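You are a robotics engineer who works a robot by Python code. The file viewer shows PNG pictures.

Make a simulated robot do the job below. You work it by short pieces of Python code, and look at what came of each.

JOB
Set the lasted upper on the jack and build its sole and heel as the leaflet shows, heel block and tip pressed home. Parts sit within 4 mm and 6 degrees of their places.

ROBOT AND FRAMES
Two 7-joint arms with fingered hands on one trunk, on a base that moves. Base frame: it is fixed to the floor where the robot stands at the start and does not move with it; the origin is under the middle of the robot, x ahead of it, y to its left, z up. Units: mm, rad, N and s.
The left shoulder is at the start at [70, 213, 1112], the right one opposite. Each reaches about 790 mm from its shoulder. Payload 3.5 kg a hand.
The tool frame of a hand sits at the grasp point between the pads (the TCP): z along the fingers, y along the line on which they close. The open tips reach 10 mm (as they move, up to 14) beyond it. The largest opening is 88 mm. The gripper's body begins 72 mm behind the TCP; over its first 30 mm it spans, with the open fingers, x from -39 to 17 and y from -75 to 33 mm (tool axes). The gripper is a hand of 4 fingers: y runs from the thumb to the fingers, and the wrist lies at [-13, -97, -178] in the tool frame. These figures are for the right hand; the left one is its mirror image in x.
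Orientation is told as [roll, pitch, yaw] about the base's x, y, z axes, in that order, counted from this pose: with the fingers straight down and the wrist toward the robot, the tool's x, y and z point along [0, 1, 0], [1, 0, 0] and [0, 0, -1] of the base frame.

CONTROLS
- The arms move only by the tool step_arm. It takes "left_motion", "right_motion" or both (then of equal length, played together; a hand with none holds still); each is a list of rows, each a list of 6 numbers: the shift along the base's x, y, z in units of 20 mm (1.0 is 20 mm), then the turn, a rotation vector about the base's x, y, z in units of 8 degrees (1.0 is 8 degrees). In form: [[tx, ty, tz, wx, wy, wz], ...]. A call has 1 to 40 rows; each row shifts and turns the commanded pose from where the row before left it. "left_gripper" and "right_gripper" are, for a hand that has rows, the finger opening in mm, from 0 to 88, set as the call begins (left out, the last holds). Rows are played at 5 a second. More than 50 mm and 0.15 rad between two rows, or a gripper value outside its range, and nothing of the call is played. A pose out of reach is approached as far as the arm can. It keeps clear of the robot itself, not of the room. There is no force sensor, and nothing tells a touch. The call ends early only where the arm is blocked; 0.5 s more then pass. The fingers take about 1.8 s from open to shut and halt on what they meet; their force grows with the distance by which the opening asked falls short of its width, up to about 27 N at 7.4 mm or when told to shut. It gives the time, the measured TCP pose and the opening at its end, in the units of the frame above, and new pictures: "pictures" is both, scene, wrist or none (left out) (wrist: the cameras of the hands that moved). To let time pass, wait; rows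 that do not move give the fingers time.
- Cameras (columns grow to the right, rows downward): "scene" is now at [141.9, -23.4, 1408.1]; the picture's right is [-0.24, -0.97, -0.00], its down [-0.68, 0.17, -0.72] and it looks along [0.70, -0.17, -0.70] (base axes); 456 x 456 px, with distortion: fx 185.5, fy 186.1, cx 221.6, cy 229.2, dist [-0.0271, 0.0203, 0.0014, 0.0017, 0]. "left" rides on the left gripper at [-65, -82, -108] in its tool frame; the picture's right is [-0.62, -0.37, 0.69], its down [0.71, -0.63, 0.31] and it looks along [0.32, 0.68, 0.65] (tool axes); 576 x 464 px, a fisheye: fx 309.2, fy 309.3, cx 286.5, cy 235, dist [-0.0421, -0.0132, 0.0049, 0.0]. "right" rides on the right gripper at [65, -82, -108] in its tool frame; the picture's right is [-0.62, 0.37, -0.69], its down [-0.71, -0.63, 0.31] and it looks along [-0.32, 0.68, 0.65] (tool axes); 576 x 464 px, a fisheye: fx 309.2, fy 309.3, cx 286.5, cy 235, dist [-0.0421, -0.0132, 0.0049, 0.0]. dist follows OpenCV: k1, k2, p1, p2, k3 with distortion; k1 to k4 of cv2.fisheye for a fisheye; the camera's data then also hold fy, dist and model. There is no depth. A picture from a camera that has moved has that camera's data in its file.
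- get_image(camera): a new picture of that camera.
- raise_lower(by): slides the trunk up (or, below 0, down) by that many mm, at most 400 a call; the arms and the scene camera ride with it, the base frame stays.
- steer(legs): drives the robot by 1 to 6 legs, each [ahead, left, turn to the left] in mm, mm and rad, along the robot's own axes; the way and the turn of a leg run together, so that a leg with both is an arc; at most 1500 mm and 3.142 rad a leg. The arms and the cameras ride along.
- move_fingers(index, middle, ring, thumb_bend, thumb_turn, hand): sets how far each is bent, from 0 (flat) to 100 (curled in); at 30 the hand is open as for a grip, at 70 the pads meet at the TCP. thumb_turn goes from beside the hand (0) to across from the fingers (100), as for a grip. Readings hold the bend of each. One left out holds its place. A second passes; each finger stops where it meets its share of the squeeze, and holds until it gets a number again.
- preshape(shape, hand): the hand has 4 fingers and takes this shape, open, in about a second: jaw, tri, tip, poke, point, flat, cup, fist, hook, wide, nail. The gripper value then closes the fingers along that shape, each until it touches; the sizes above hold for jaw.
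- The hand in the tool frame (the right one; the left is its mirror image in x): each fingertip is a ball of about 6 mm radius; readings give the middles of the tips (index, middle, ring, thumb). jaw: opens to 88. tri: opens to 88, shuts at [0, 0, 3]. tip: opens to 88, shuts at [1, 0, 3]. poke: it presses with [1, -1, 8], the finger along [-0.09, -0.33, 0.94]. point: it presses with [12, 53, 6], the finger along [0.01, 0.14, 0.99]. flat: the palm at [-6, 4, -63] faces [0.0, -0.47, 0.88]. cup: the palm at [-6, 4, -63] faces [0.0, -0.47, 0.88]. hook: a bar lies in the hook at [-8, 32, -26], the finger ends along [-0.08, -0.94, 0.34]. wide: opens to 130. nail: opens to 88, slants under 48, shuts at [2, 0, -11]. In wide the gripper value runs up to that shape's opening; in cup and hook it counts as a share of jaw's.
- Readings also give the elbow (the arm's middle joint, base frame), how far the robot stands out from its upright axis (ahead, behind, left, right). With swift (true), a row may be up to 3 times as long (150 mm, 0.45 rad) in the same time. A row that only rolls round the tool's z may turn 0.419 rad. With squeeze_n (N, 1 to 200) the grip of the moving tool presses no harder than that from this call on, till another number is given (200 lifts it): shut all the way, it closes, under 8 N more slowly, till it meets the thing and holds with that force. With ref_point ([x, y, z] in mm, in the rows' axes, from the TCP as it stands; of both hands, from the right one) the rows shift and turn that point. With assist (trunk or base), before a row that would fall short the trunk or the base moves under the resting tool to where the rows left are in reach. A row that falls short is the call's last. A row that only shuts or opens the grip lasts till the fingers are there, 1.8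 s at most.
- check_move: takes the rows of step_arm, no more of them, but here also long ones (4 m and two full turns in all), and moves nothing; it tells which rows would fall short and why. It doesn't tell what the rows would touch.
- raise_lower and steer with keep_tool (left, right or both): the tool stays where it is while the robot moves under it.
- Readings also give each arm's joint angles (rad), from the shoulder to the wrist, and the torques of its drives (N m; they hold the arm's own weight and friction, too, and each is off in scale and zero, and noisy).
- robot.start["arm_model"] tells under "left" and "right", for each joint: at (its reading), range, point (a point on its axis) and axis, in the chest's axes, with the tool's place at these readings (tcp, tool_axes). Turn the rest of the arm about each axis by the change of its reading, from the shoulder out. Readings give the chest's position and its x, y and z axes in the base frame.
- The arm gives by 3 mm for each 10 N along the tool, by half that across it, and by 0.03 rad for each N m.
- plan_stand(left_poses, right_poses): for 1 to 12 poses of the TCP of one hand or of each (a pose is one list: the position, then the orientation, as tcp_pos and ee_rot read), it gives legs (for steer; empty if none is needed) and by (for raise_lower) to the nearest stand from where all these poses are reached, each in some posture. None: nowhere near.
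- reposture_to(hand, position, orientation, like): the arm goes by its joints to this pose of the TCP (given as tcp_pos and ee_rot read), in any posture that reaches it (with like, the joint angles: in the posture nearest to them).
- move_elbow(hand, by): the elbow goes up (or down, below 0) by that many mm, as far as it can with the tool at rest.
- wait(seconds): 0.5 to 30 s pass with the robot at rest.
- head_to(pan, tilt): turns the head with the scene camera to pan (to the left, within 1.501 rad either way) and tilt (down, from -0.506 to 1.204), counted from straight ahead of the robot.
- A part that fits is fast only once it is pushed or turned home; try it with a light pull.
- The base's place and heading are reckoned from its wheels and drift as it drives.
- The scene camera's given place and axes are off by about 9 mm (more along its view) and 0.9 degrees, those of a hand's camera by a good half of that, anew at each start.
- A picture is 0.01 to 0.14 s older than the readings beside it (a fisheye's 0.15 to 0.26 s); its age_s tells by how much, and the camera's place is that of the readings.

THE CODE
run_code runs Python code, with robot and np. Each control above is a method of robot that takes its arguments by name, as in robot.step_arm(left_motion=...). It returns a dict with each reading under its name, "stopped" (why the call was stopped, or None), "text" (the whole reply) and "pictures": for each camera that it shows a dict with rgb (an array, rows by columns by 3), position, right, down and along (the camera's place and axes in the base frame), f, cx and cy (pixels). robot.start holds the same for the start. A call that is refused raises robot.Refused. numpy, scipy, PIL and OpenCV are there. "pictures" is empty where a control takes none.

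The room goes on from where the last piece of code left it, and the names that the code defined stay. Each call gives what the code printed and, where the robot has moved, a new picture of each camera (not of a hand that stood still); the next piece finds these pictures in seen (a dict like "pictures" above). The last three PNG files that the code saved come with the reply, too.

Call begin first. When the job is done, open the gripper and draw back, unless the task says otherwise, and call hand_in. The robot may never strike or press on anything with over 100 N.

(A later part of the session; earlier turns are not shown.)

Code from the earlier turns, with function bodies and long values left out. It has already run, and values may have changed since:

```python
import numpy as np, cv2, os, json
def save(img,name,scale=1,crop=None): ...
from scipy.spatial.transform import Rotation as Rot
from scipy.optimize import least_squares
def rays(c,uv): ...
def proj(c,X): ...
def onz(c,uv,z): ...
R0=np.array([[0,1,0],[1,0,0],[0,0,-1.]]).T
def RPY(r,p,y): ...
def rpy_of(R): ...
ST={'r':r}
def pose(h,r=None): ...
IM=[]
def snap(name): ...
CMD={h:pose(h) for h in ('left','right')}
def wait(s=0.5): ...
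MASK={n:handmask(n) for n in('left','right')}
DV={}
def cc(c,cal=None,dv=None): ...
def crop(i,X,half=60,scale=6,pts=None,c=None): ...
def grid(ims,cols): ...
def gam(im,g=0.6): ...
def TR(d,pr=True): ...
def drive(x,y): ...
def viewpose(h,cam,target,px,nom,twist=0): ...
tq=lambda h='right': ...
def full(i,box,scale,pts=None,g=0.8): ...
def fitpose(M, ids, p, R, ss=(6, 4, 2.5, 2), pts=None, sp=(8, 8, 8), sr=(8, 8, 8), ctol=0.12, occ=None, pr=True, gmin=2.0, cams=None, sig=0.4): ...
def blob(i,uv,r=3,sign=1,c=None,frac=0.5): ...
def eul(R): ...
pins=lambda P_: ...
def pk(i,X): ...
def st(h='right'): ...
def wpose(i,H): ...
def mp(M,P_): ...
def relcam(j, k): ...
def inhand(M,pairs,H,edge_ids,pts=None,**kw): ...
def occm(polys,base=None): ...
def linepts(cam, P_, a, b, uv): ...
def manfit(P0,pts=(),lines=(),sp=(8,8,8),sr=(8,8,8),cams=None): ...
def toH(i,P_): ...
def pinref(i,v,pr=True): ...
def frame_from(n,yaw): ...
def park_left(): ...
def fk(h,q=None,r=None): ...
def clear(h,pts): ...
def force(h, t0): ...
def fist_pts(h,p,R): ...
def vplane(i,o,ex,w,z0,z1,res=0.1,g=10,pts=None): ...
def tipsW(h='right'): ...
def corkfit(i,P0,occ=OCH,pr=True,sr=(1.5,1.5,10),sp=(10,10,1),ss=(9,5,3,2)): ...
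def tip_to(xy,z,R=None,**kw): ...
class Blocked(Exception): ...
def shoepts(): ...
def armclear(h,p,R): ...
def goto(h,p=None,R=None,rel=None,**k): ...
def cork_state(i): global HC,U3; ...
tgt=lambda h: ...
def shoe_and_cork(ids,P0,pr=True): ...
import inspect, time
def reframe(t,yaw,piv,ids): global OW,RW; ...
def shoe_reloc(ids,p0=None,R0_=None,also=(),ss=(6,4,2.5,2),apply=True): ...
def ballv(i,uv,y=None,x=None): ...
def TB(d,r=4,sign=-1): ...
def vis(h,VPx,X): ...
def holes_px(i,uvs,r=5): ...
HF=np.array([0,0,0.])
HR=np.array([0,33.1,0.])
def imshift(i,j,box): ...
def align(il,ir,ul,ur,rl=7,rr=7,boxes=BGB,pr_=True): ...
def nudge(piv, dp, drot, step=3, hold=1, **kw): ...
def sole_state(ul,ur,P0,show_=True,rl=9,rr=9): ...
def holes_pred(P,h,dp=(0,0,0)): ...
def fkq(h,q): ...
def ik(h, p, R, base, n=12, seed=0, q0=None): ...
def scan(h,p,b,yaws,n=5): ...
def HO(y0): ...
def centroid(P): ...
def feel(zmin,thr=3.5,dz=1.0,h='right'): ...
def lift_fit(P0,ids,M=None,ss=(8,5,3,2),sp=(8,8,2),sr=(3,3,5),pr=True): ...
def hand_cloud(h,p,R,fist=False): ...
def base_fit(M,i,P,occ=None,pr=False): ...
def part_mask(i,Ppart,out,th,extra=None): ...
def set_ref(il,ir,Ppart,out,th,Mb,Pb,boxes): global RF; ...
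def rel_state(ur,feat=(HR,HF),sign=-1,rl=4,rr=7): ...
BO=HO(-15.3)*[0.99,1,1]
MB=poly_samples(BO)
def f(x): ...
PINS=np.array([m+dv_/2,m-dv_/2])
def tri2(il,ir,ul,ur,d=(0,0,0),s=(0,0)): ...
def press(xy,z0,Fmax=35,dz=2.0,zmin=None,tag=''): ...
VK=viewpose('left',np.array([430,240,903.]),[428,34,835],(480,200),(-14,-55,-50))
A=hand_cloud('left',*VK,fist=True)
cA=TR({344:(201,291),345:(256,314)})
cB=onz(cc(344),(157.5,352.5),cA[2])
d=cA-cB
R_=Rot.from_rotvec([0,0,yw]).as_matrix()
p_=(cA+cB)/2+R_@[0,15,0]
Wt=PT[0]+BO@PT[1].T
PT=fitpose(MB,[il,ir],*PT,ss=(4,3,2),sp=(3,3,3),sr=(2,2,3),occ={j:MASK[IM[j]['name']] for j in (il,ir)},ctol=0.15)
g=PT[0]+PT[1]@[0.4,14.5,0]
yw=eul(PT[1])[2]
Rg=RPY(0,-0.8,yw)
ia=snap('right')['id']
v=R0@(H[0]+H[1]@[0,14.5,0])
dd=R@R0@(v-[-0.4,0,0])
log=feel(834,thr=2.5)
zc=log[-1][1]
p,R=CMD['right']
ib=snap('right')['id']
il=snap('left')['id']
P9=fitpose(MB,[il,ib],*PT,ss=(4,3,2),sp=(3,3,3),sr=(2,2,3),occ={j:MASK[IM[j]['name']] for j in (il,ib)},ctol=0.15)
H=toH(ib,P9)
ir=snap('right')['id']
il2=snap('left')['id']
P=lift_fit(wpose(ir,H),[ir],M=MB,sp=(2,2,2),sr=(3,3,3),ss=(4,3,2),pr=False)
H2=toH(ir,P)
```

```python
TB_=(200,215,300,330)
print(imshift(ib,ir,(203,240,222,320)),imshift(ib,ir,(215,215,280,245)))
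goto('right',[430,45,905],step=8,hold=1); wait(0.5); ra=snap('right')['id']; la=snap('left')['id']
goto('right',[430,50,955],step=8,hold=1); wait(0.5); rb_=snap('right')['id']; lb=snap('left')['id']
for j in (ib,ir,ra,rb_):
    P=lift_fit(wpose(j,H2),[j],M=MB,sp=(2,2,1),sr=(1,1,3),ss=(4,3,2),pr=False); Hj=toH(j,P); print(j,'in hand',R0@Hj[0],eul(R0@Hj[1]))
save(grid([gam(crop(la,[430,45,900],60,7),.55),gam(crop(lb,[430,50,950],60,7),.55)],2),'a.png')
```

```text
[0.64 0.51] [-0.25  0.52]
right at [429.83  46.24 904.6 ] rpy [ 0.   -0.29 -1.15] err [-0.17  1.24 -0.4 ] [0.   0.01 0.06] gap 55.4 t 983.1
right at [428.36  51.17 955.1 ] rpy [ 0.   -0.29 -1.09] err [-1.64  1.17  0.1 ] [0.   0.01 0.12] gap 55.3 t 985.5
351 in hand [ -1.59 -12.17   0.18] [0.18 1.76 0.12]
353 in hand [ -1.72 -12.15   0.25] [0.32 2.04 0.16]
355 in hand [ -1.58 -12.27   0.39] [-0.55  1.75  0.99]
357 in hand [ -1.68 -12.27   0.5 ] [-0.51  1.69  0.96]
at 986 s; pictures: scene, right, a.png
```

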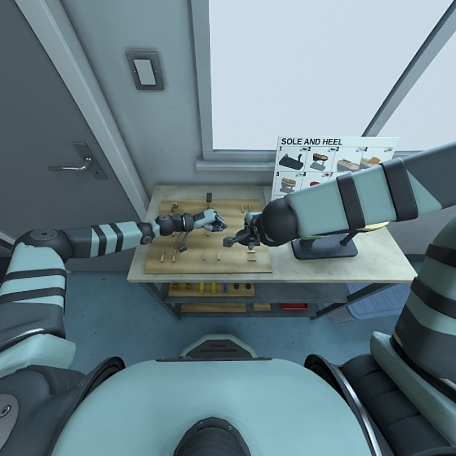

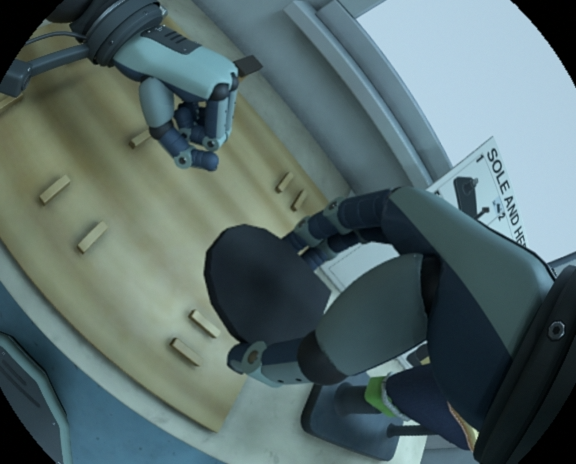

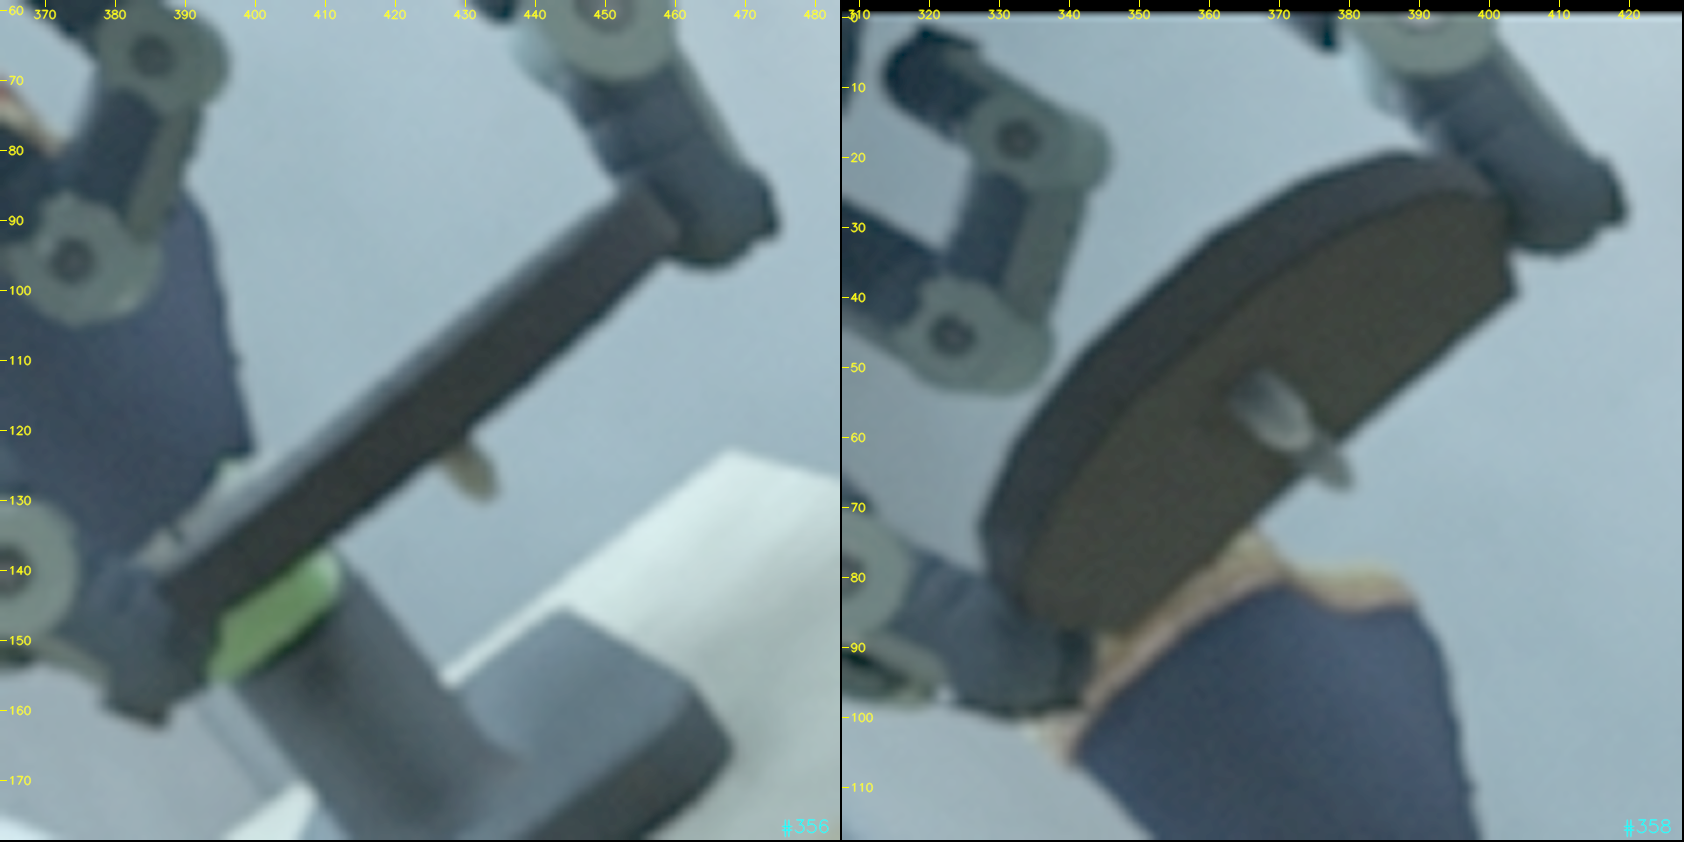

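```python
Mb=MB.copy(); Mb[:,2]-=5
Pu=wpose(rb_,Hj)
sel=MB[:,1]>24
cams={}
Pu2=fitpose(np.vstack([MB[sel],Mb[MB[:,1]<-14]]),[lb],*Pu,ss=(4,3,2),sp=(2,2,2),sr=(1,1,1),occ={lb:MASK['left']},ctol=0.3)
def onloc(i,P,uv,ax,val):
    c=cc(i); o=(c['position']-P[0])@P[1]; d=np.ravel(rays(c,uv))@P[1]; return o+d*(val-o[ax])/d[ax]
print('rear peg tip at y=33',onloc(lb,Pu2,(373.5,61.5),1,33.1),'front peg tip at y=0',onloc(lb,Pu2,(380,67),1,0),'rear base',onloc(lb,Pu2,(366,53.5),1,33.1))
save(gam(crop(lb,[430,50,950],60,7,pts=np.vstack([Pu2[0]+BO@Pu2[1].T,Pu2[0]+(BO-[0,0,5])@Pu2[1].T,[Pu2[0]+Pu2[1]@(X-[0,0,z]) for X in (HR,HF) for z in (5,10.5)]])),.55),'a.png')
goto('left',rel=[-10,60,50],quiet=True); park_left()
goto('right',[450,40,1055],step=12,hold=1)
r=drive(3,-20)
ir=snap('right')['id']; P=lift_fit(wpose(ir,Hj),[ir],M=MB,sp=(2,2,1),sr=(1,1,3),ss=(4,3,2),pr=False); Hj=toH(ir,P); print('in hand',R0@Hj[0],eul(R0@Hj[1]),ST['r']['right_finger_gap'])
```

```text
fit p [428.83  37.33 954.34] rot [-1.53  0.41 -0.64] sd [0.39 0.78 0.21 0.13 0.25 0.77] {358: (45, 0.14)}
rear peg tip at y=33 [  0.34  33.1  -12.1 ] front peg tip at y=0 [ -0.44   0.   -11.08] rear base [ 0.01 33.1  -5.95]
right at [ 450.69   41.28 1053.  ] rpy [ 0.   -0.29 -1.09] err [ 0.69  1.28 -2.  ] [0.   0.01 0.12] gap 55.4 t 995.4
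base [ -1.13 -25.94  -0.02] stopped None
in hand [ -2.14 -12.22   0.97] [-1.    1.68 -0.43] 55.4
at 999 s; pictures: scene, right, left, a.png
```

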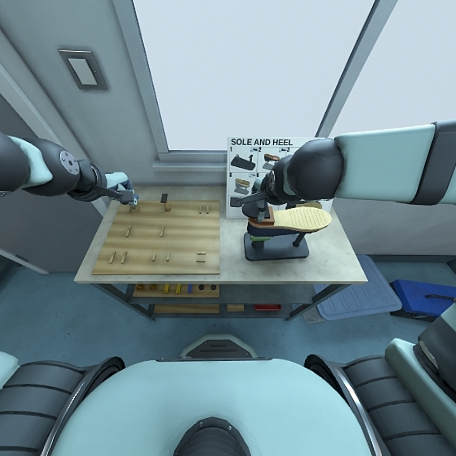

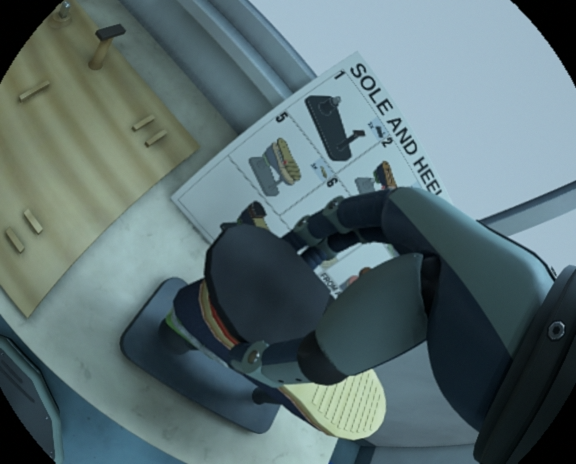

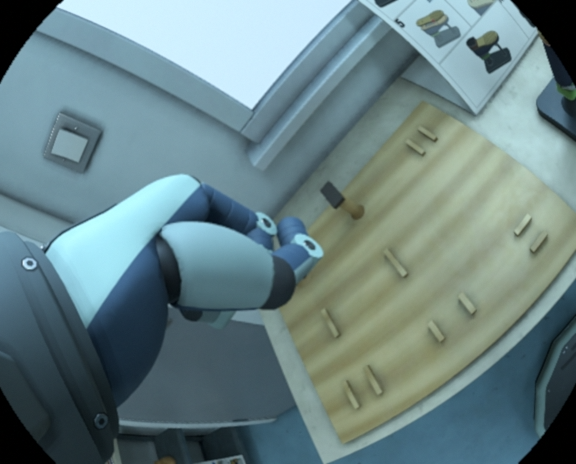

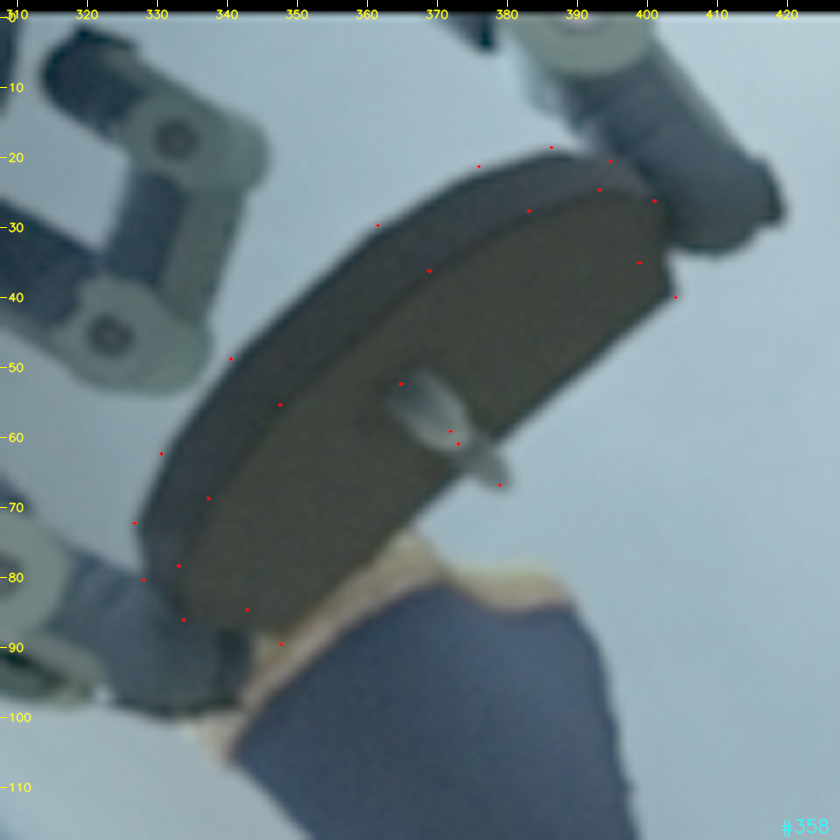

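```python
Rg=RPY(0,-0.6,-1.4)
goto('right',[492,-180,1052],Rg,step=12,hold=1)
VH2=viewpose('left',np.array([452,40,1135.]),[472,-158,1008],(490,250),(-20,-10,-50))
goto('left',VH2[0]+[-20,60,30],VH2[1],quiet=True); goto('left',VH2[0],VH2[1],step=12); wait(0.5)
il=snap('left')['id']; ir=snap('right')['id']
Xp=np.array([478,-162,1022.]); Pt=wpose(ir,Hj); Wt=Pt[0]+BO@Pt[1].T
HB=np.c_[PINS[:,:2],[1006.5,1006.5]]
save(grid([gam(crop(il,Xp,75,5.5,pts=np.vstack([HB,Wt])),.65),gam(crop(ir,Xp,110,3.75,pts=np.vstack([HB,Wt])),.65)],2),'a.png')
```

```text
right at [ 492.79 -181.39 1050.2 ] rpy [-0.11 -0.63 -1.66] err [ 0.79 -1.39 -1.8 ] [-0.12 -0.03 -0.26] gap 55.4 t 1000.1
left at [ 548.8   -49.06 1068.8 ] rpy [-31.05 -28.53 -40.8 ] err [-1.72  1.05  1.12] [ 0.1  -0.05  0.27] gap 0.1 t 1004.5
at 1005 s; pictures: scene, right, left, a.png
```

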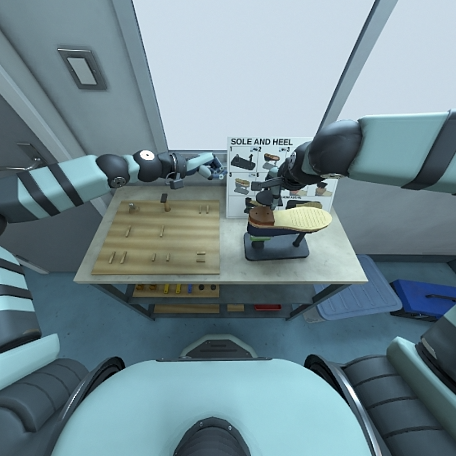

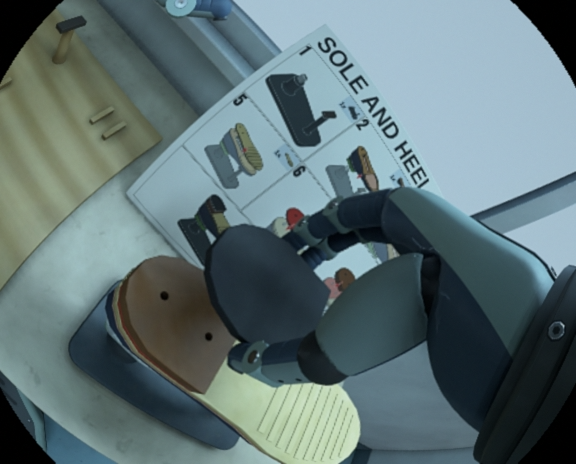

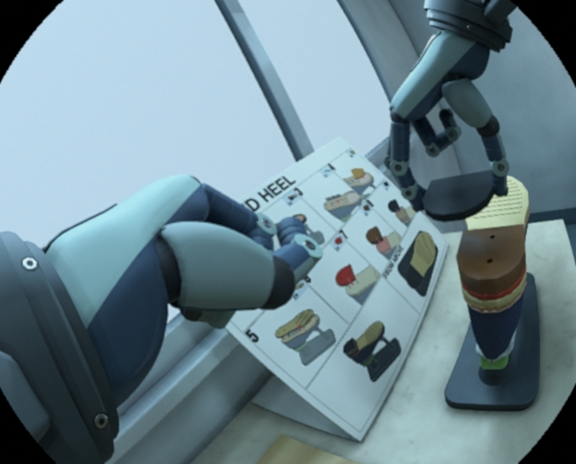

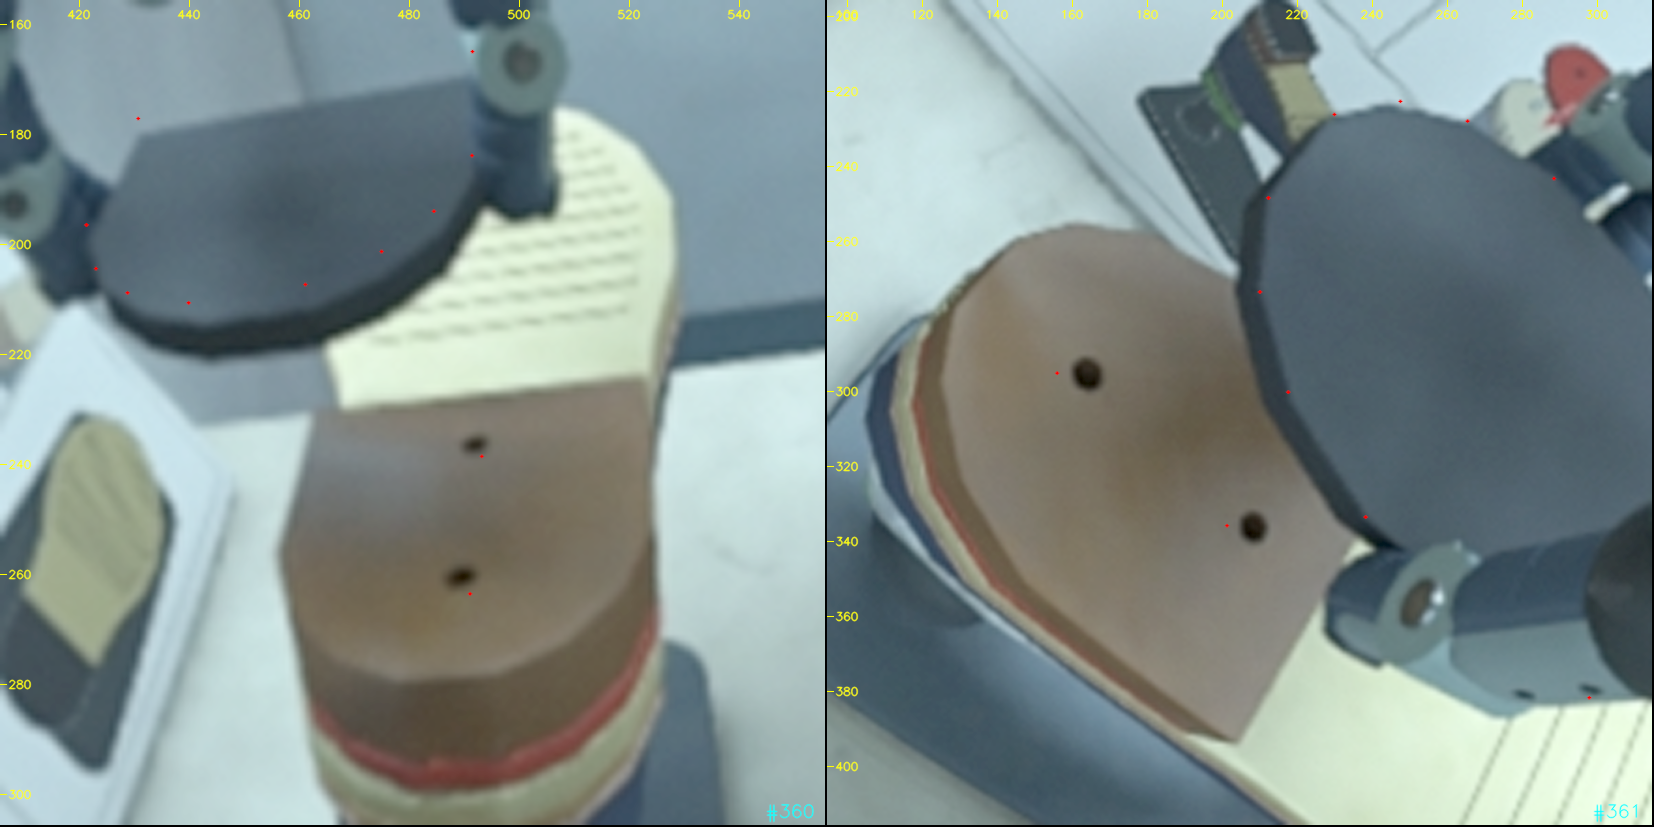

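```python
from scipy.ndimage import map_coordinates as mc_, gaussian_filter1d as gf_
def prism_samples(O,step=2.0):
    S=[]; cen=O.mean(0)
    for a,b in zip(O,np.roll(O,-1,0)):
        L=np.linalg.norm(b-a); t=(b-a)/L; n=np.array([t[1],-t[0],0]); n*=np.sign(n@((a+b)/2-cen))
        for s_ in np.arange(1.5,L-1.4,step): S.append(np.r_[a+t*s_,t,n])
    return np.array(S)
def sil_fit(O,th,cams,P0,keep=None,sp=(2,2,2),sr=(2,2,2),ss=(4,3,2,2),pol=1,masks=None,pts=(),near=('b',),pr=True):
    S=prism_samples(O); x=np.zeros(6); PR=lambda x:(P0[0]+x[:3],Rot.from_rotvec(np.radians(x[3:])).as_matrix()@P0[1])
    for s_ in ss:
        P=PR(x); ob=[]
        for i,c in cams.items():
            co=(c['position']-P[0])@P[1]; vis=((co-S[:,:3])*S[:,6:9]).sum(1)>0
            X=S[:,:3].copy(); X[vis,2]-=th if near[0]=='b' else 0
            k=np.ones(len(S),bool) if keep is None else keep(i,X,vis); X=X[k]; T=S[k,3:6]; N=S[k,6:9]
            uv=proj(c,P[0]+X@P[1].T); t=proj(c,P[0]+(X+T)@P[1].T)-uv; t/=np.linalg.norm(t,axis=1,keepdims=True); n=np.c_[t[:,1],-t[:,0]]
            n*=np.sign(((uv-proj(c,P[0]+P[1]@(O.mean(0)-[0,0,th/2])))*n).sum(1))[:,None]
            off=np.arange(-s_-2,s_+2.01,.25); img=IM[i]['rgb'].astype(float).mean(2); pf_=0
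            for al in (-1,0,1):
                Q=uv[:,None]+n[:,None]*off[None,:,None]+t[:,None]*al; pf_=pf_+mc_(img,[Q[...,1],Q[...,0]],order=3,mode='nearest')/3
            g=gf_(pf_,2.4,axis=1,order=1)*4*pol; g[:,np.abs(off)>s_]=-1e9; j=g.argmax(1); gm=g.max(1); ok=(gm>3)&(np.abs(off[j])<s_-.2)
            m=MASK[IM[i]['name']] if masks is None or i not in masks else masks[i]; ok&=m[np.clip(uv[:,1].round().astype(int),0,463),np.clip(uv[:,0].round().astype(int),0,575)]>0
            ob.append((c,X[ok],(uv+n*off[j][:,None])[ok],n[ok],i))
        def f(x):
            P=PR(x); r=[((proj(c,P[0]+X@P[1].T)-u)*n).sum(1)/.5 for c,X,u,n,i in ob if len(X)]
            r=np.concatenate(r); r=np.sign(r)*np.sqrt(2*np.log1p(r**2/2))
            return np.r_[r,np.concatenate([(proj(cams[i],P[0]+P[1]@X)-u)/sg for i,X,u,sg in pts]) if pts else [],x/np.r_[sp,sr]]
        sol=least_squares(f,x); x=sol.x
    P=PR(x)
    if pr: print('sil',P[0],eul(P[1]),'sd',np.sqrt(np.diag(np.linalg.inv(sol.jac.T@sol.jac))),{i:(len(X),round(float(np.median(np.abs(((proj(c,P[0]+X@P[1].T)-u)*n).sum(1)))),2) if len(X) else None) for c,X,u,n,i in ob})
    return P
ul=[blob(il,(489.3,260.3),3,-1),blob(il,(492,236.3),3,-1)]; ur=[blob(ir,(164,295.3),5,-1),blob(ir,(208.3,336.2),5,-1)]
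DV.pop(il,None); X0=np.array([TR({il:a,ir:b}) for a,b in zip(ul,ur)])
def f(x):
    cl=cc(il,dv=np.r_[x[:3],0,0,0]); cr=cc(ir); X=x[3:].reshape(-1,3)
    return np.r_[(proj(cl,X)-np.array(ul)).ravel()/.2,(proj(cr,X)-np.array(ur)).ravel()/.2,x[:3]/1.5]
s=least_squares(f,np.r_[0,0,0,X0.ravel()]); DV[il]=np.r_[s.x[:3],0,0,0]; HB=s.x[3:].reshape(-1,3); print(s.x[:3],HB,np.linalg.norm(HB[0]-HB[1]))
d=HB[0]-HB[1]; RB=Rot.from_rotvec([0,0,np.arctan2(-d[0],d[1])]).as_matrix()
cams={il:cc(il),ir:cc(ir)}
def keep_tip(i,X,vis):
    if IM[i]['name']=='left': return (X[:,1]>30)|((X[:,1]<-14)&(X[:,0]>-20))
    return ((X[:,1]>34)|((X[:,0]<0)&(X[:,1]>26))|((X[:,0]>27)&(X[:,1]<-3)))
Pt=sil_fit(BO,5,cams,(Pt[0]+[0,0,-2],Pt[1]),keep=keep_tip,ss=(5,4,3,2),sp=(3,3,3))
Pb=sil_fit(BO,0,cams,(HB[1],RB),keep=lambda i,X,vis:~vis,masks={j:part_mask(j,Pt,BO,5) for j in cams},pts=[(il,HR,ul[0],.2),(il,HF,ul[1],.2),(ir,HR,ur[0],.2),(ir,HF,ur[1],.2)],sr=(1,1,1))
Wt=np.vstack([Pt[0]+BO@Pt[1].T,Pt[0]+(BO-[0,0,5])@Pt[1].T,Pb[0]+BO@Pb[1].T])
save(grid([gam(crop(il,Xp,75,5.5,pts=Wt),.65),gam(full(ir,(110,200,350,410),3.9,pts=Wt),.65)],2),'a.png')
REF=(il,ir)
```

```text
[ 472.64 -145.53 1007.07] [0.7, 1.0]
[ 471.55 -178.51 1006.72] [0.6, 0.9]
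[ 1.   -0.18  0.41] [[ 473.15 -145.62 1007.27]
 [ 472.05 -178.62 1006.9 ]] 33.017452335655754
sil [ 492.98 -193.6  1050.92] [-1.16 -0.49 -1.  ] sd [0.13 0.08 0.08 0.12 0.22 0.29] {360: (53, 0.01), 361: (38, 0.25)}
sil [ 471.96 -178.63 1006.97] [ 0.57 -0.25 -2.07] sd [0.08 0.08 0.09 0.2  0.27 0.19] {360: (62, 0.23), 361: (17, 0.25)}
at 1005 s; pictures: a.png
```

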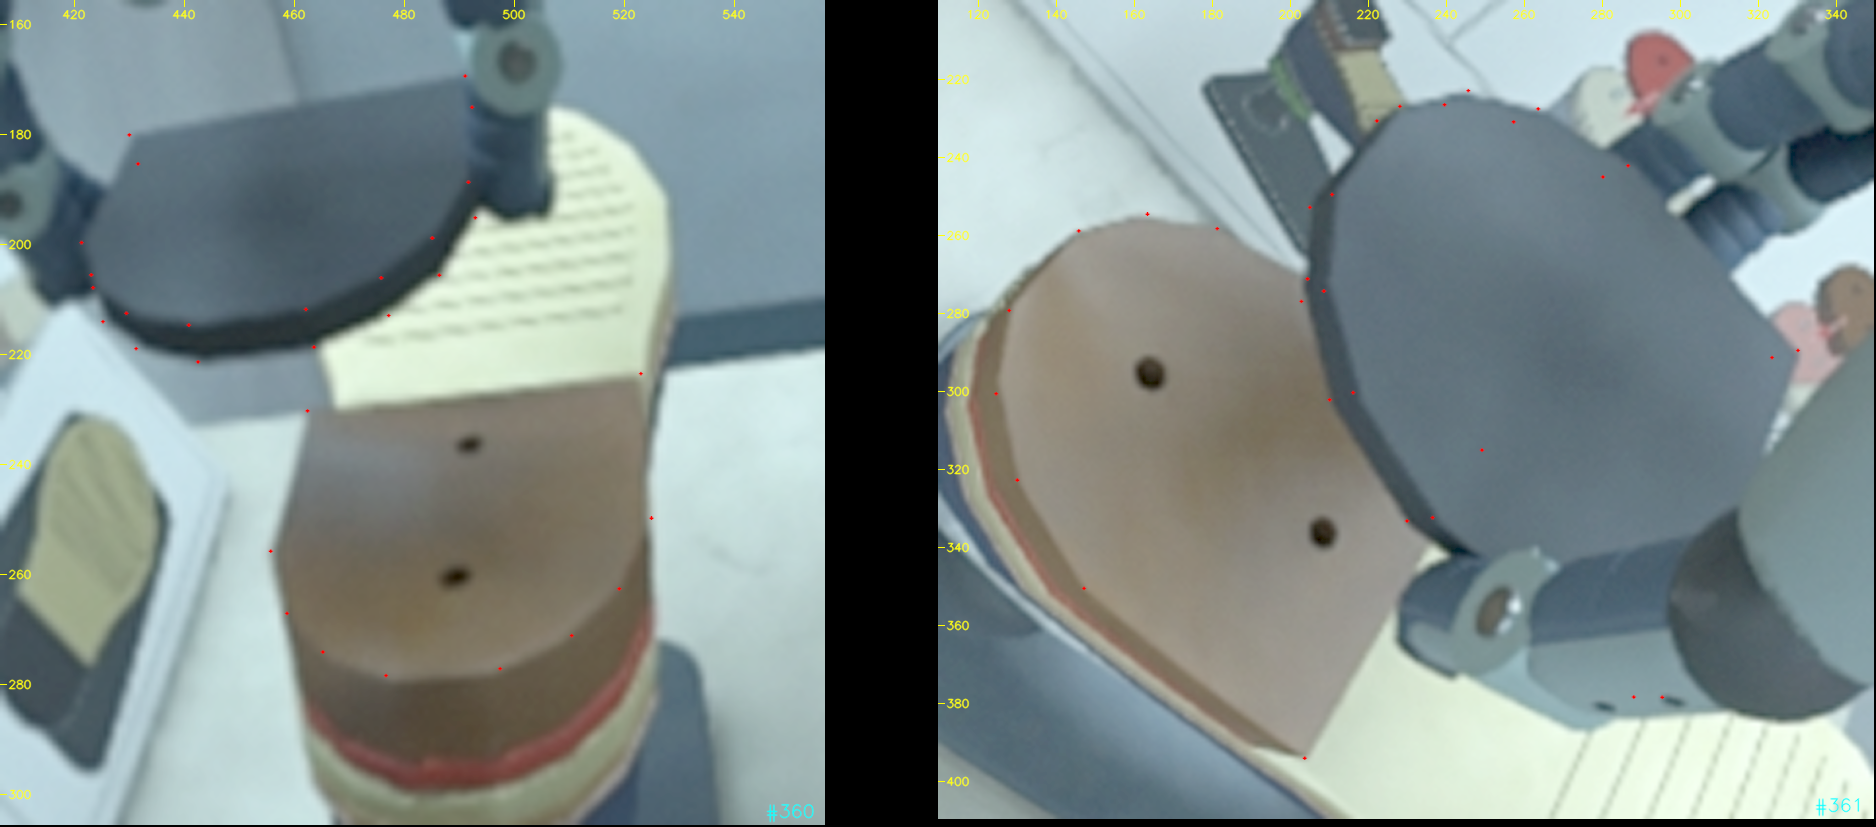

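```python
Ht=toH(ir,Pt); cl0=cc(il); IL0=il
BX=[(335,250,385,300),(340,310,405,380),(360,190,420,250),(455,330,545,405)]
mid=Pt[0]+Pt[1]@[0,16.5,0]; pm=HB.mean(0)
nudge(mid,[pm[0]-mid[0],pm[1]-mid[1],-10],[1.3,0.3,-1.0],step=6,hold=0)
goto('right',rel=[0,0,pm[2]+14.5-mid[2]+10],step=4,hold=1); wait(0.5)
def tip_state(show=True):
    il=snap('left')['id']; ir=snap('right')['id']; s=np.nanmedian([imshift(IL0,il,b) for b in BX],0)
    cl=dict(cl0); cl['cx']=cl0['cx']+s[0]; cl['cy']=cl0['cy']+s[1]
    P0=wpose(ir,Ht); P=sil_fit(BO,5,{il:cl,ir:cc(ir)},P0,keep=keep_tip,ss=(3,2,2),sp=(1.5,1.5,1.5),sr=(.7,.7,.7))
    pegs=np.array([P[0]+P[1]@(X-[0,0,11]) for X in (HR,HF)]); e=HB-pegs; e0=HB-np.array([P0[0]+P0[1]@(X-[0,0,11]) for X in (HR,HF)])
    yaw=np.degrees(np.arctan2(-(HB[0]-HB[1])[0],33.1)-np.arctan2(-(pegs[0]-pegs[1])[0],33.1))
    print('hole-peg rear',e[0],'front',e[1],'yaw %.2f'%yaw,'| by arm only',e0.mean(0),'bg',s.round(1))
    W_=np.vstack([P[0]+BO@P[1].T,P[0]+(BO-[0,0,5])@P[1].T,Pb[0]+BO@Pb[1].T]); IM[il]['position']=IM[IL0]['position']
    for k in ('right','down','along'): IM[il][k]=IM[IL0][k]
    DV[il]=DV[IL0]
    return e,yaw,P,il,ir,W_
e,yaw,P,il,ir,W_=tip_state()
save(grid([gam(crop(il,Xp-[6,-6,10],55,7.5,pts=W_),.6),gam(full(ir,(170,200,350,390),4.3,pts=W_),.6)],2),'a.png')
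```

```text
right at [ 471.04 -164.7  1040.7 ] rpy [ 1.38  0.   -2.24] err [-0.25  0.32 -1.24] [0.1  0.25 0.17] gap 55.4 t 1006.4
right at [ 471.19 -166.15 1023.3 ] rpy [ 1.38  0.   -2.24] err [-0.1  -1.13  0.36] [0.1  0.25 0.17] gap 55.4 t 1008.0
sil [ 469.89 -177.92 1021.67] [-0.16  0.94 -2.13] sd [0.17 0.1  0.13 0.24 0.27 0.31] {362: (31, 0.03), 363: (21, 0.19)}
hole-peg rear [ 2.21 -0.75 -3.31] front [ 2.35 -0.67 -3.77] yaw 0.24 | by arm only [ 2.3  -0.66 -3.14] bg [ 0.  -0.1]
at 1009 s; pictures: scene, right, a.png
```

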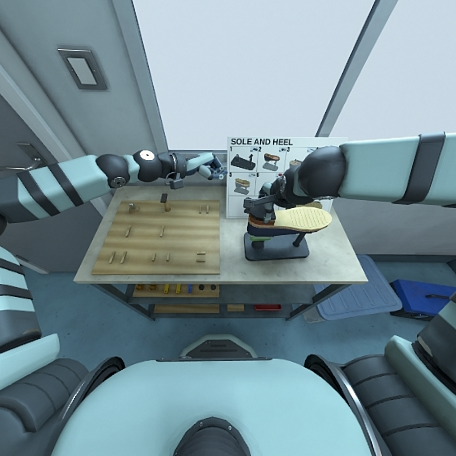

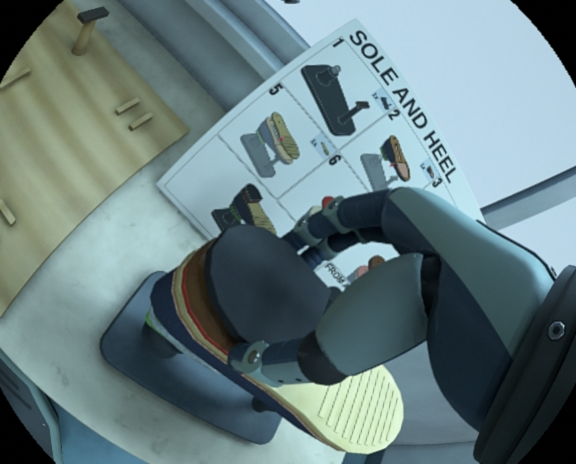

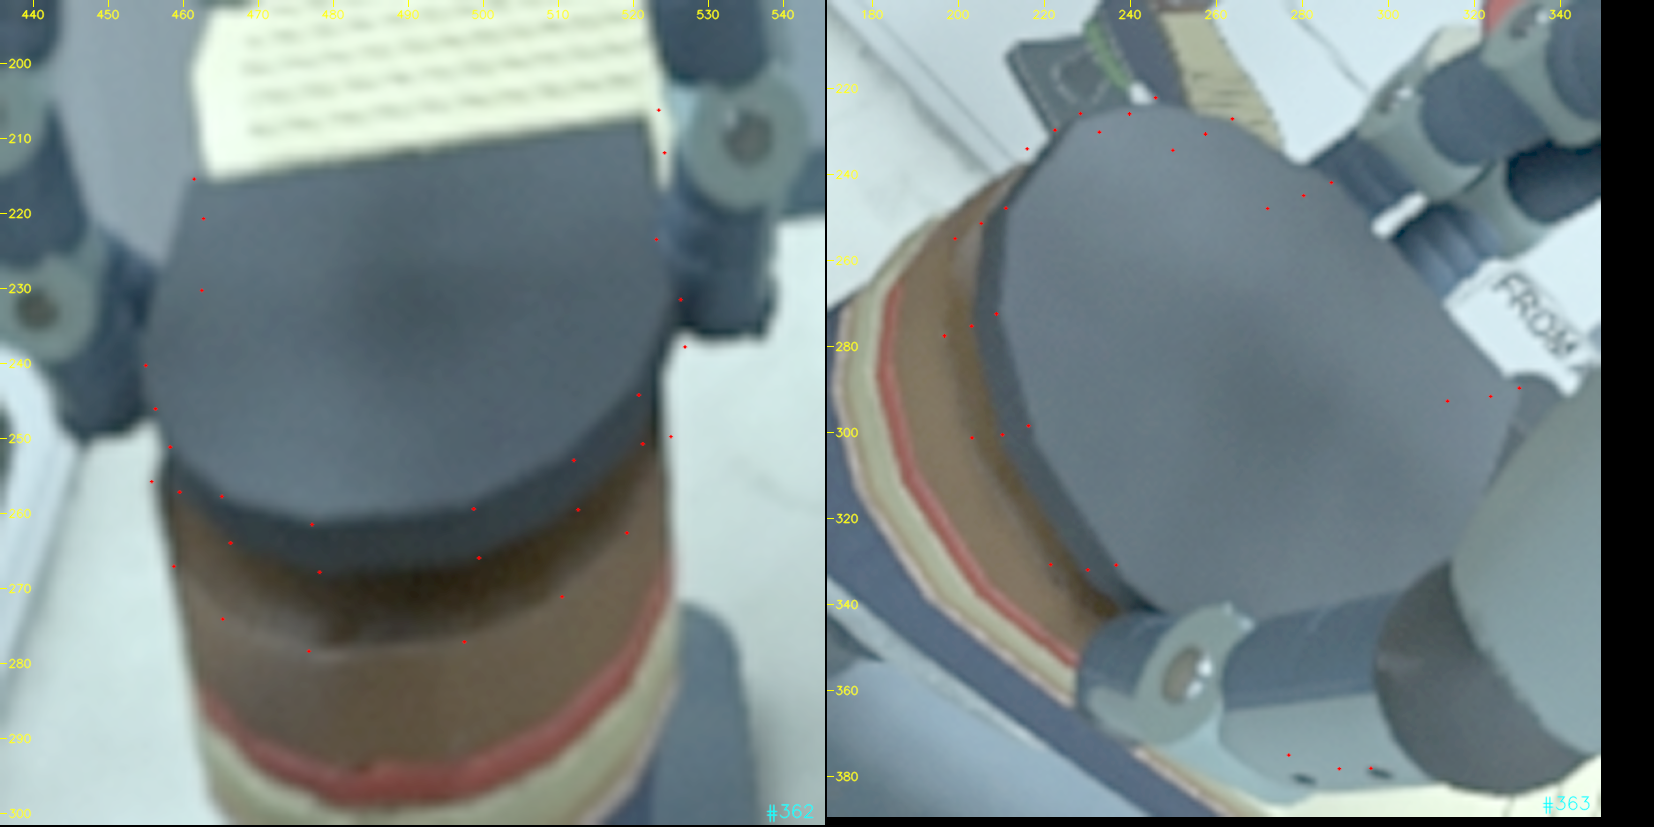

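```python
src=inspect.getsource(sil_fit).replace("def sil_fit","def sil_fit2").replace("X[vis,2]-=th if near[0]=='b' else 0","pl_=np.where(vis,-1.,1.)").replace("X=X[k]; T=","pl_=pl_[k]; X=X[k]; T=").replace("*4*pol;","*4*pl_[:,None];").replace("gm>3","gm>1.5")
exec(src)
def keep_tip2(i,X,vis):
    if IM[i]['name']=='left': return (X[:,1]>39)|(X[:,1]<-14.5)|((X[:,1]<-2)&(X[:,0]>0))|((X[:,1]<-6)&(X[:,0]<0))
    return ((X[:,1]>34)|((X[:,0]<0)&(X[:,1]>26))|((X[:,0]>27)&(X[:,1]<-3)))
def fit_tip(il,ir,P0,cl=None,sp=(2,2,2)):
    return sil_fit2(BO,5,{il:cl or cc(il),ir:cc(ir)},P0,keep=keep_tip2,ss=(3.5,2.5,2),sp=sp,sr=(.7,.7,.7))
Pr_=fit_tip(*REF,Pt)
P=fit_tip(il,ir,wpose(ir,Ht))
Pl=sil_fit2(BO,5,{il:cc(il)},P,keep=keep_tip2,ss=(3,2),sp=(2,.3,.3),sr=(.3,.3,.5))
Pl0=sil_fit2(BO,5,{REF[0]:cc(REF[0])},Pr_,keep=keep_tip2,ss=(3,2),sp=(2,.3,.3),sr=(.3,.3,.5))
W_=np.vstack([Pl[0]+BO@Pl[1].T,Pb[0]+BO@Pb[1].T])
save(grid([gam(crop(il,Xp-[6,-6,10],55,7.5,pts=W_),.6)],1),'a.png')
```

```text
sil [ 493.23 -193.95 1050.82] [-1.09 -0.17 -1.4 ] sd [0.11 0.08 0.07 0.1  0.17 0.24] {360: (63, 0.01), 361: (39, 0.28)}
sil [ 470.31 -178.27 1021.66] [ 0.11  0.9  -1.54] sd [0.12 0.09 0.09 0.11 0.2  0.25] {362: (63, 0.26), 363: (34, 0.26)}
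sil [ 470.85 -178.4  1021.65] [ 0.16  0.84 -1.7 ] sd [0.13 0.26 0.15 0.12 0.19 0.27] {362: (63, 0.19)}
sil [ 492.69 -194.07 1050.8 ] [-1.1  -0.08 -1.23] sd [0.18 0.28 0.12 0.11 0.18 0.31] {360: (63, 0.09)}
at 1009 s; pictures: a.png
```

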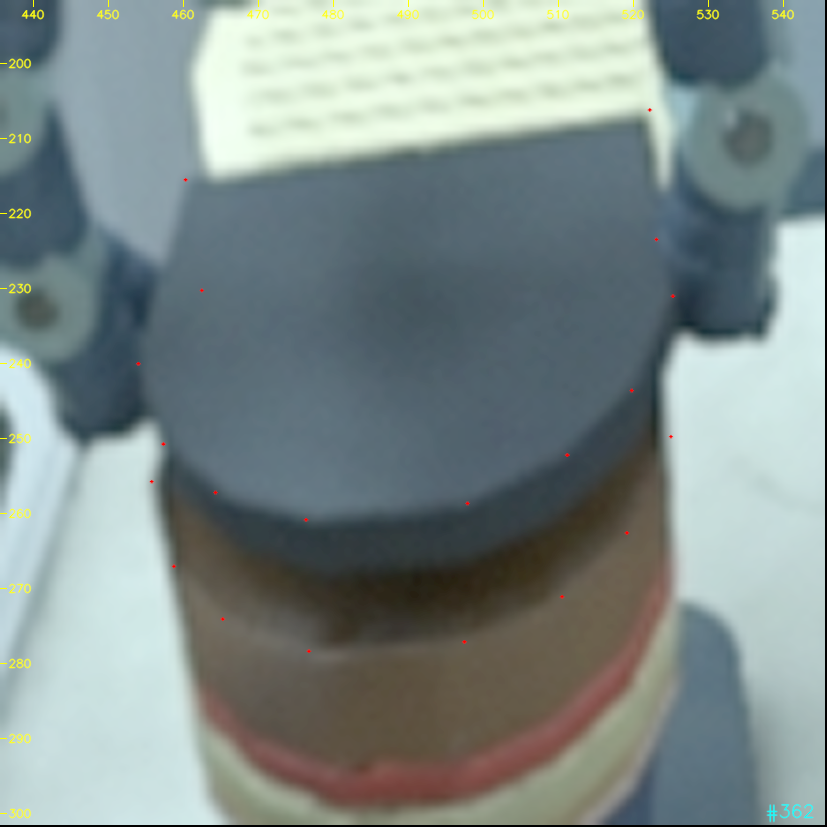

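```python
Ht=toH(REF[1],Pr_)
def tip_state():
    il=snap('left')['id']; ir=snap('right')['id']; s=np.nanmedian([imshift(IL0,il,b) for b in BX],0)
    for k in ('position','right','down','along'): IM[il][k]=IM[IL0][k]
    DV[il]=DV[IL0]; cl=dict(cl0); cl['cx']=cl0['cx']+s[0]; cl['cy']=cl0['cy']+s[1]
    P0=wpose(ir,Ht); P=sil_fit2(BO,5,{il:cl,ir:cc(ir)},P0,keep=keep_tip2,ss=(3.5,2.5,2),sp=(2,2,2),sr=(.7,.7,.7),pr=False)
    P=sil_fit2(BO,5,{il:cl},P,keep=keep_tip2,ss=(3,2),sp=(2,.3,.3),sr=(.3,.3,.5))
    pegs=np.array([P[0]+P[1]@(X-[0,0,11]) for X in (HR,HF)]); e=HB-pegs
    yaw=np.degrees(np.arctan2(-(HB[0]-HB[1])[0],33.1)-np.arctan2(-(pegs[0]-pegs[1])[0],33.1))
    print('hole-peg rear',e[0],'front',e[1],'yaw %.2f'%yaw,'bg',s.round(1),'slip',imshift(REF[1],ir,(305,275,335,300)).round(1))
    return e,yaw,P,il,ir,np.vstack([P[0]+BO@P[1].T,Pb[0]+BO@Pb[1].T])
t0=tq('right')
nudge(Pl[0]+[0,16,0],[1.3,-0.3,-2],[0,-0.5,-0.2],step=1.0); wait(0.5)
e,yaw,P,il,ir,W_=tip_state()
save(grid([gam(crop(il,Xp-[6,-6,10],55,7.5,pts=W_),.6),gam(full(ir,(170,200,350,390),4.3,pts=W_),.6)],2),'a.png')
```

```text
right at [ 472.93 -166.05 1021.6 ] rpy [ 1.43 -0.52 -2.69] err [ 0.37 -0.73  0.66] [ 0.13  0.23 -0.08] gap 55.4 t 1009.4
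sil [ 471.73 -178.69 1019.84] [ 0.55  0.18 -2.61] sd [0.16 0.26 0.15 0.12 0.19 0.29] {364: (59, 0.11)}
hole-peg rear [-0.06 -0.1  -1.9 ] front [ 0.35 -0.03 -1.95] yaw 0.72 bg [-0.1 -0.1] slip [-4.3 -4.4]
at 1010 s; pictures: scene, a.png
```

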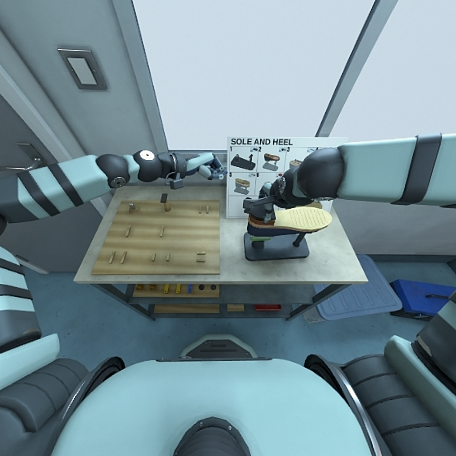

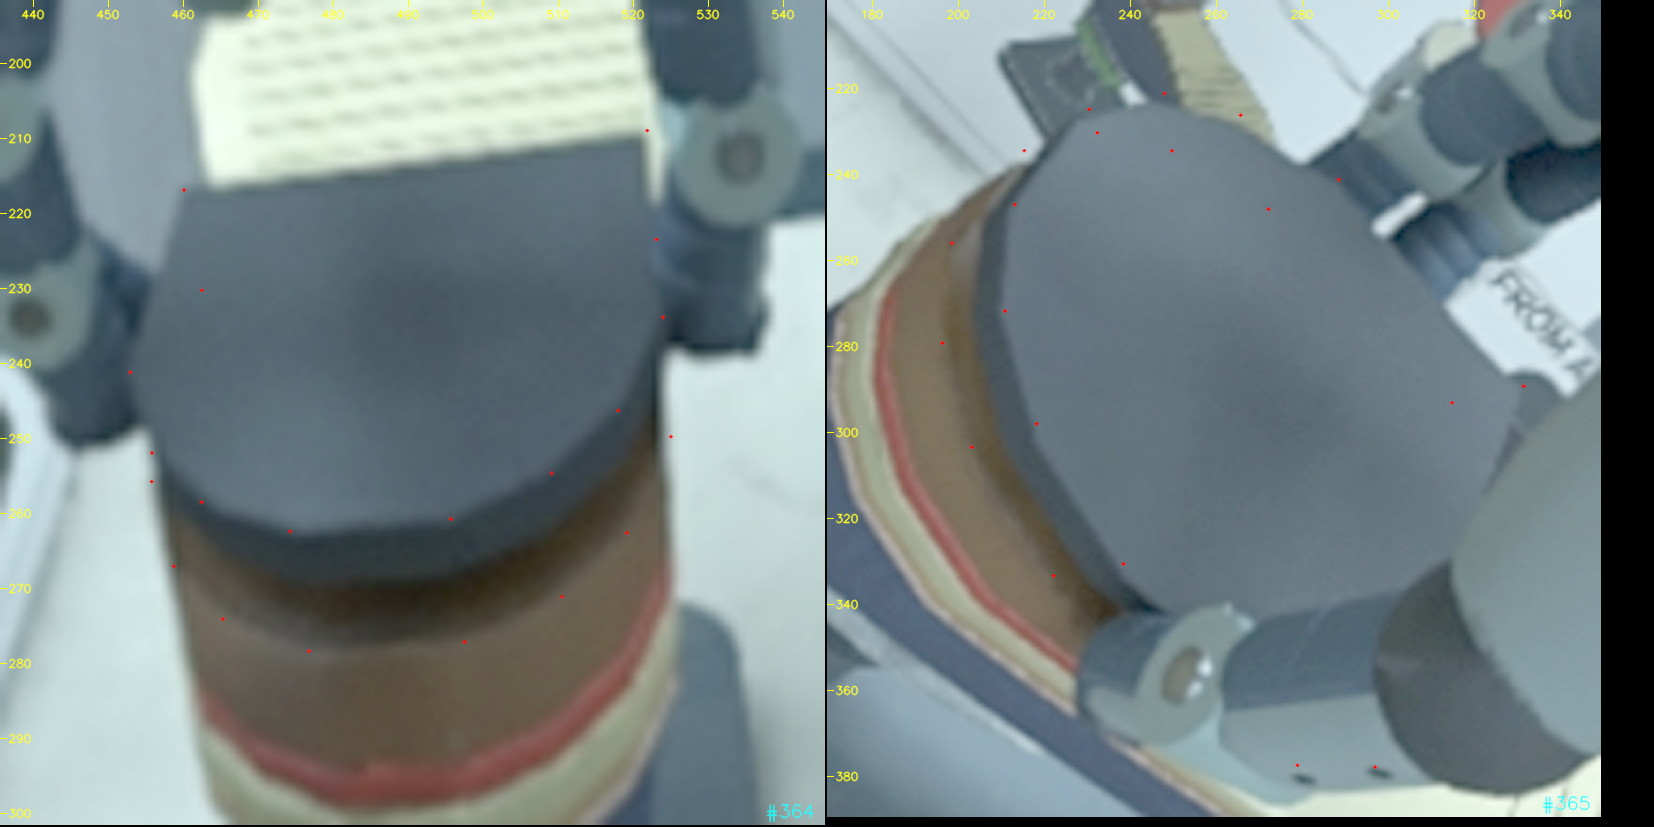

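```python
ims=[]; IR1=ir
for k,dz in enumerate((-2,-2,-2,-1.5)):
    em=e[:,:2].mean(0)
    nudge(P[0]+[0,16,0],[*(np.clip(em,-1,1)*0.6),dz],[0,0,0.4*yaw if k==0 else 0],step=1.0,quiet=True); wait(0.5); F=force('right',t0); print(F,pose('right')[0],CMD['right'][0],ST['r']['right_finger_gap'])
    e,yaw,P,il,ir,W_=tip_state(); sl=imshift(IR1,ir,(208,243,228,300)); print('   slip',sl)
    ims+=[gam(crop(il,Xp-[6,-6,10],50,4.5),.6),gam(full(ir,(170,210,340,380),2.65),.6)]
    if np.abs(e[:,:2]).max()>1.2 or np.abs(sl).max()>1.5 or F[2]>2.5: break
save(grid(ims[0::2]+ims[1::2],len(ims)//2),'a.png')
```

```text
[-0.51  0.98  2.23] [ 472.6  -164.46 1020.  ] [ 472.66 -165.35 1018.94] 55.3
sil [ 472.01 -177.51 1018.59] [ 0.59  0.33 -2.91] sd [0.17 0.26 0.15 0.12 0.19 0.3 ] {366: (62, 0.24)}
hole-peg rear [-0.49 -1.28 -0.67] front [ 0.1  -1.22 -0.7 ] yaw 1.02 bg [-0.  -0.3] slip [-3.4 -3.2]
   slip [-0.19 -0.19]
at 1012 s; pictures: scene, a.png
```

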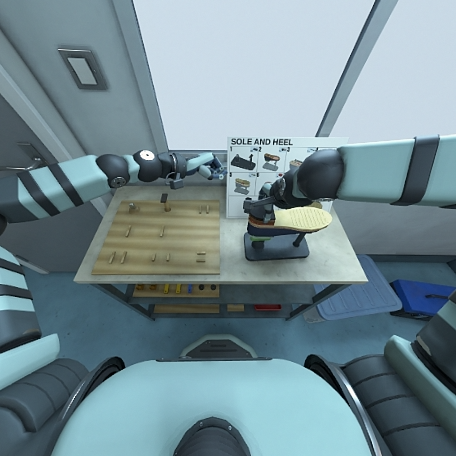

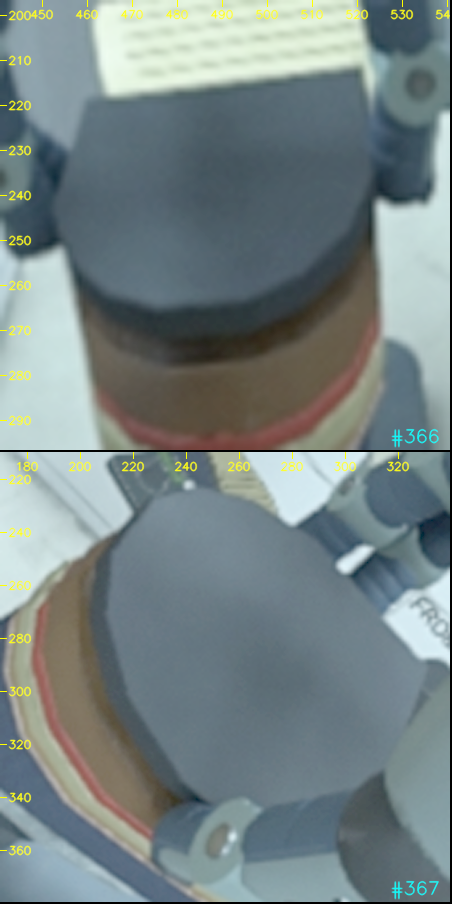

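```python
def shoe_shift(i0,i1,X,box):
    # image shift of a piece of the shoe against what the arm readings predict
    obs=imshift(i0,i1,box); pred=proj(cc(i1),np.array(X,float))-proj(cc(i0),np.array(X,float)); return obs,pred
Xr=Pb[0]+Pb[1]@[-17,47.5,-16]
print(proj(cc(IR1),Xr))
print(shoe_shift(IR1,ir,Xr,(170,255,194,315)))
c=cc(ir); print('px per mm of hand motion x,y,z',[(proj(c,Xr-d)-proj(c,Xr)).round(2).tolist() for d in np.eye(3)])
print('left obs',imshift(364,il,(455,205,520,268)),'px per mm',[(proj(cl0,P[0]+d)-proj(cl0,P[0])).round(2).tolist() for d in np.eye(3)])
save(grid([gam(full(j,(165,215,255,350),6),.6) for j in (IR1,ir)],2),'a.png')
```

```text
[181.24 285.84]
(array([1.32, 0.6 ], dtype=float32), array([ 3.43, -0.4 ]))
px per mm of hand motion x,y,z [[-1.05, 1.55], [1.54, 1.36], [-0.86, 0.41]]
left obs [0.39 2.11] px per mm [[-1.15, 0.16], [-0.01, 0.63], [-0.18, -1.15]]
at 1012 s; pictures: a.png
```

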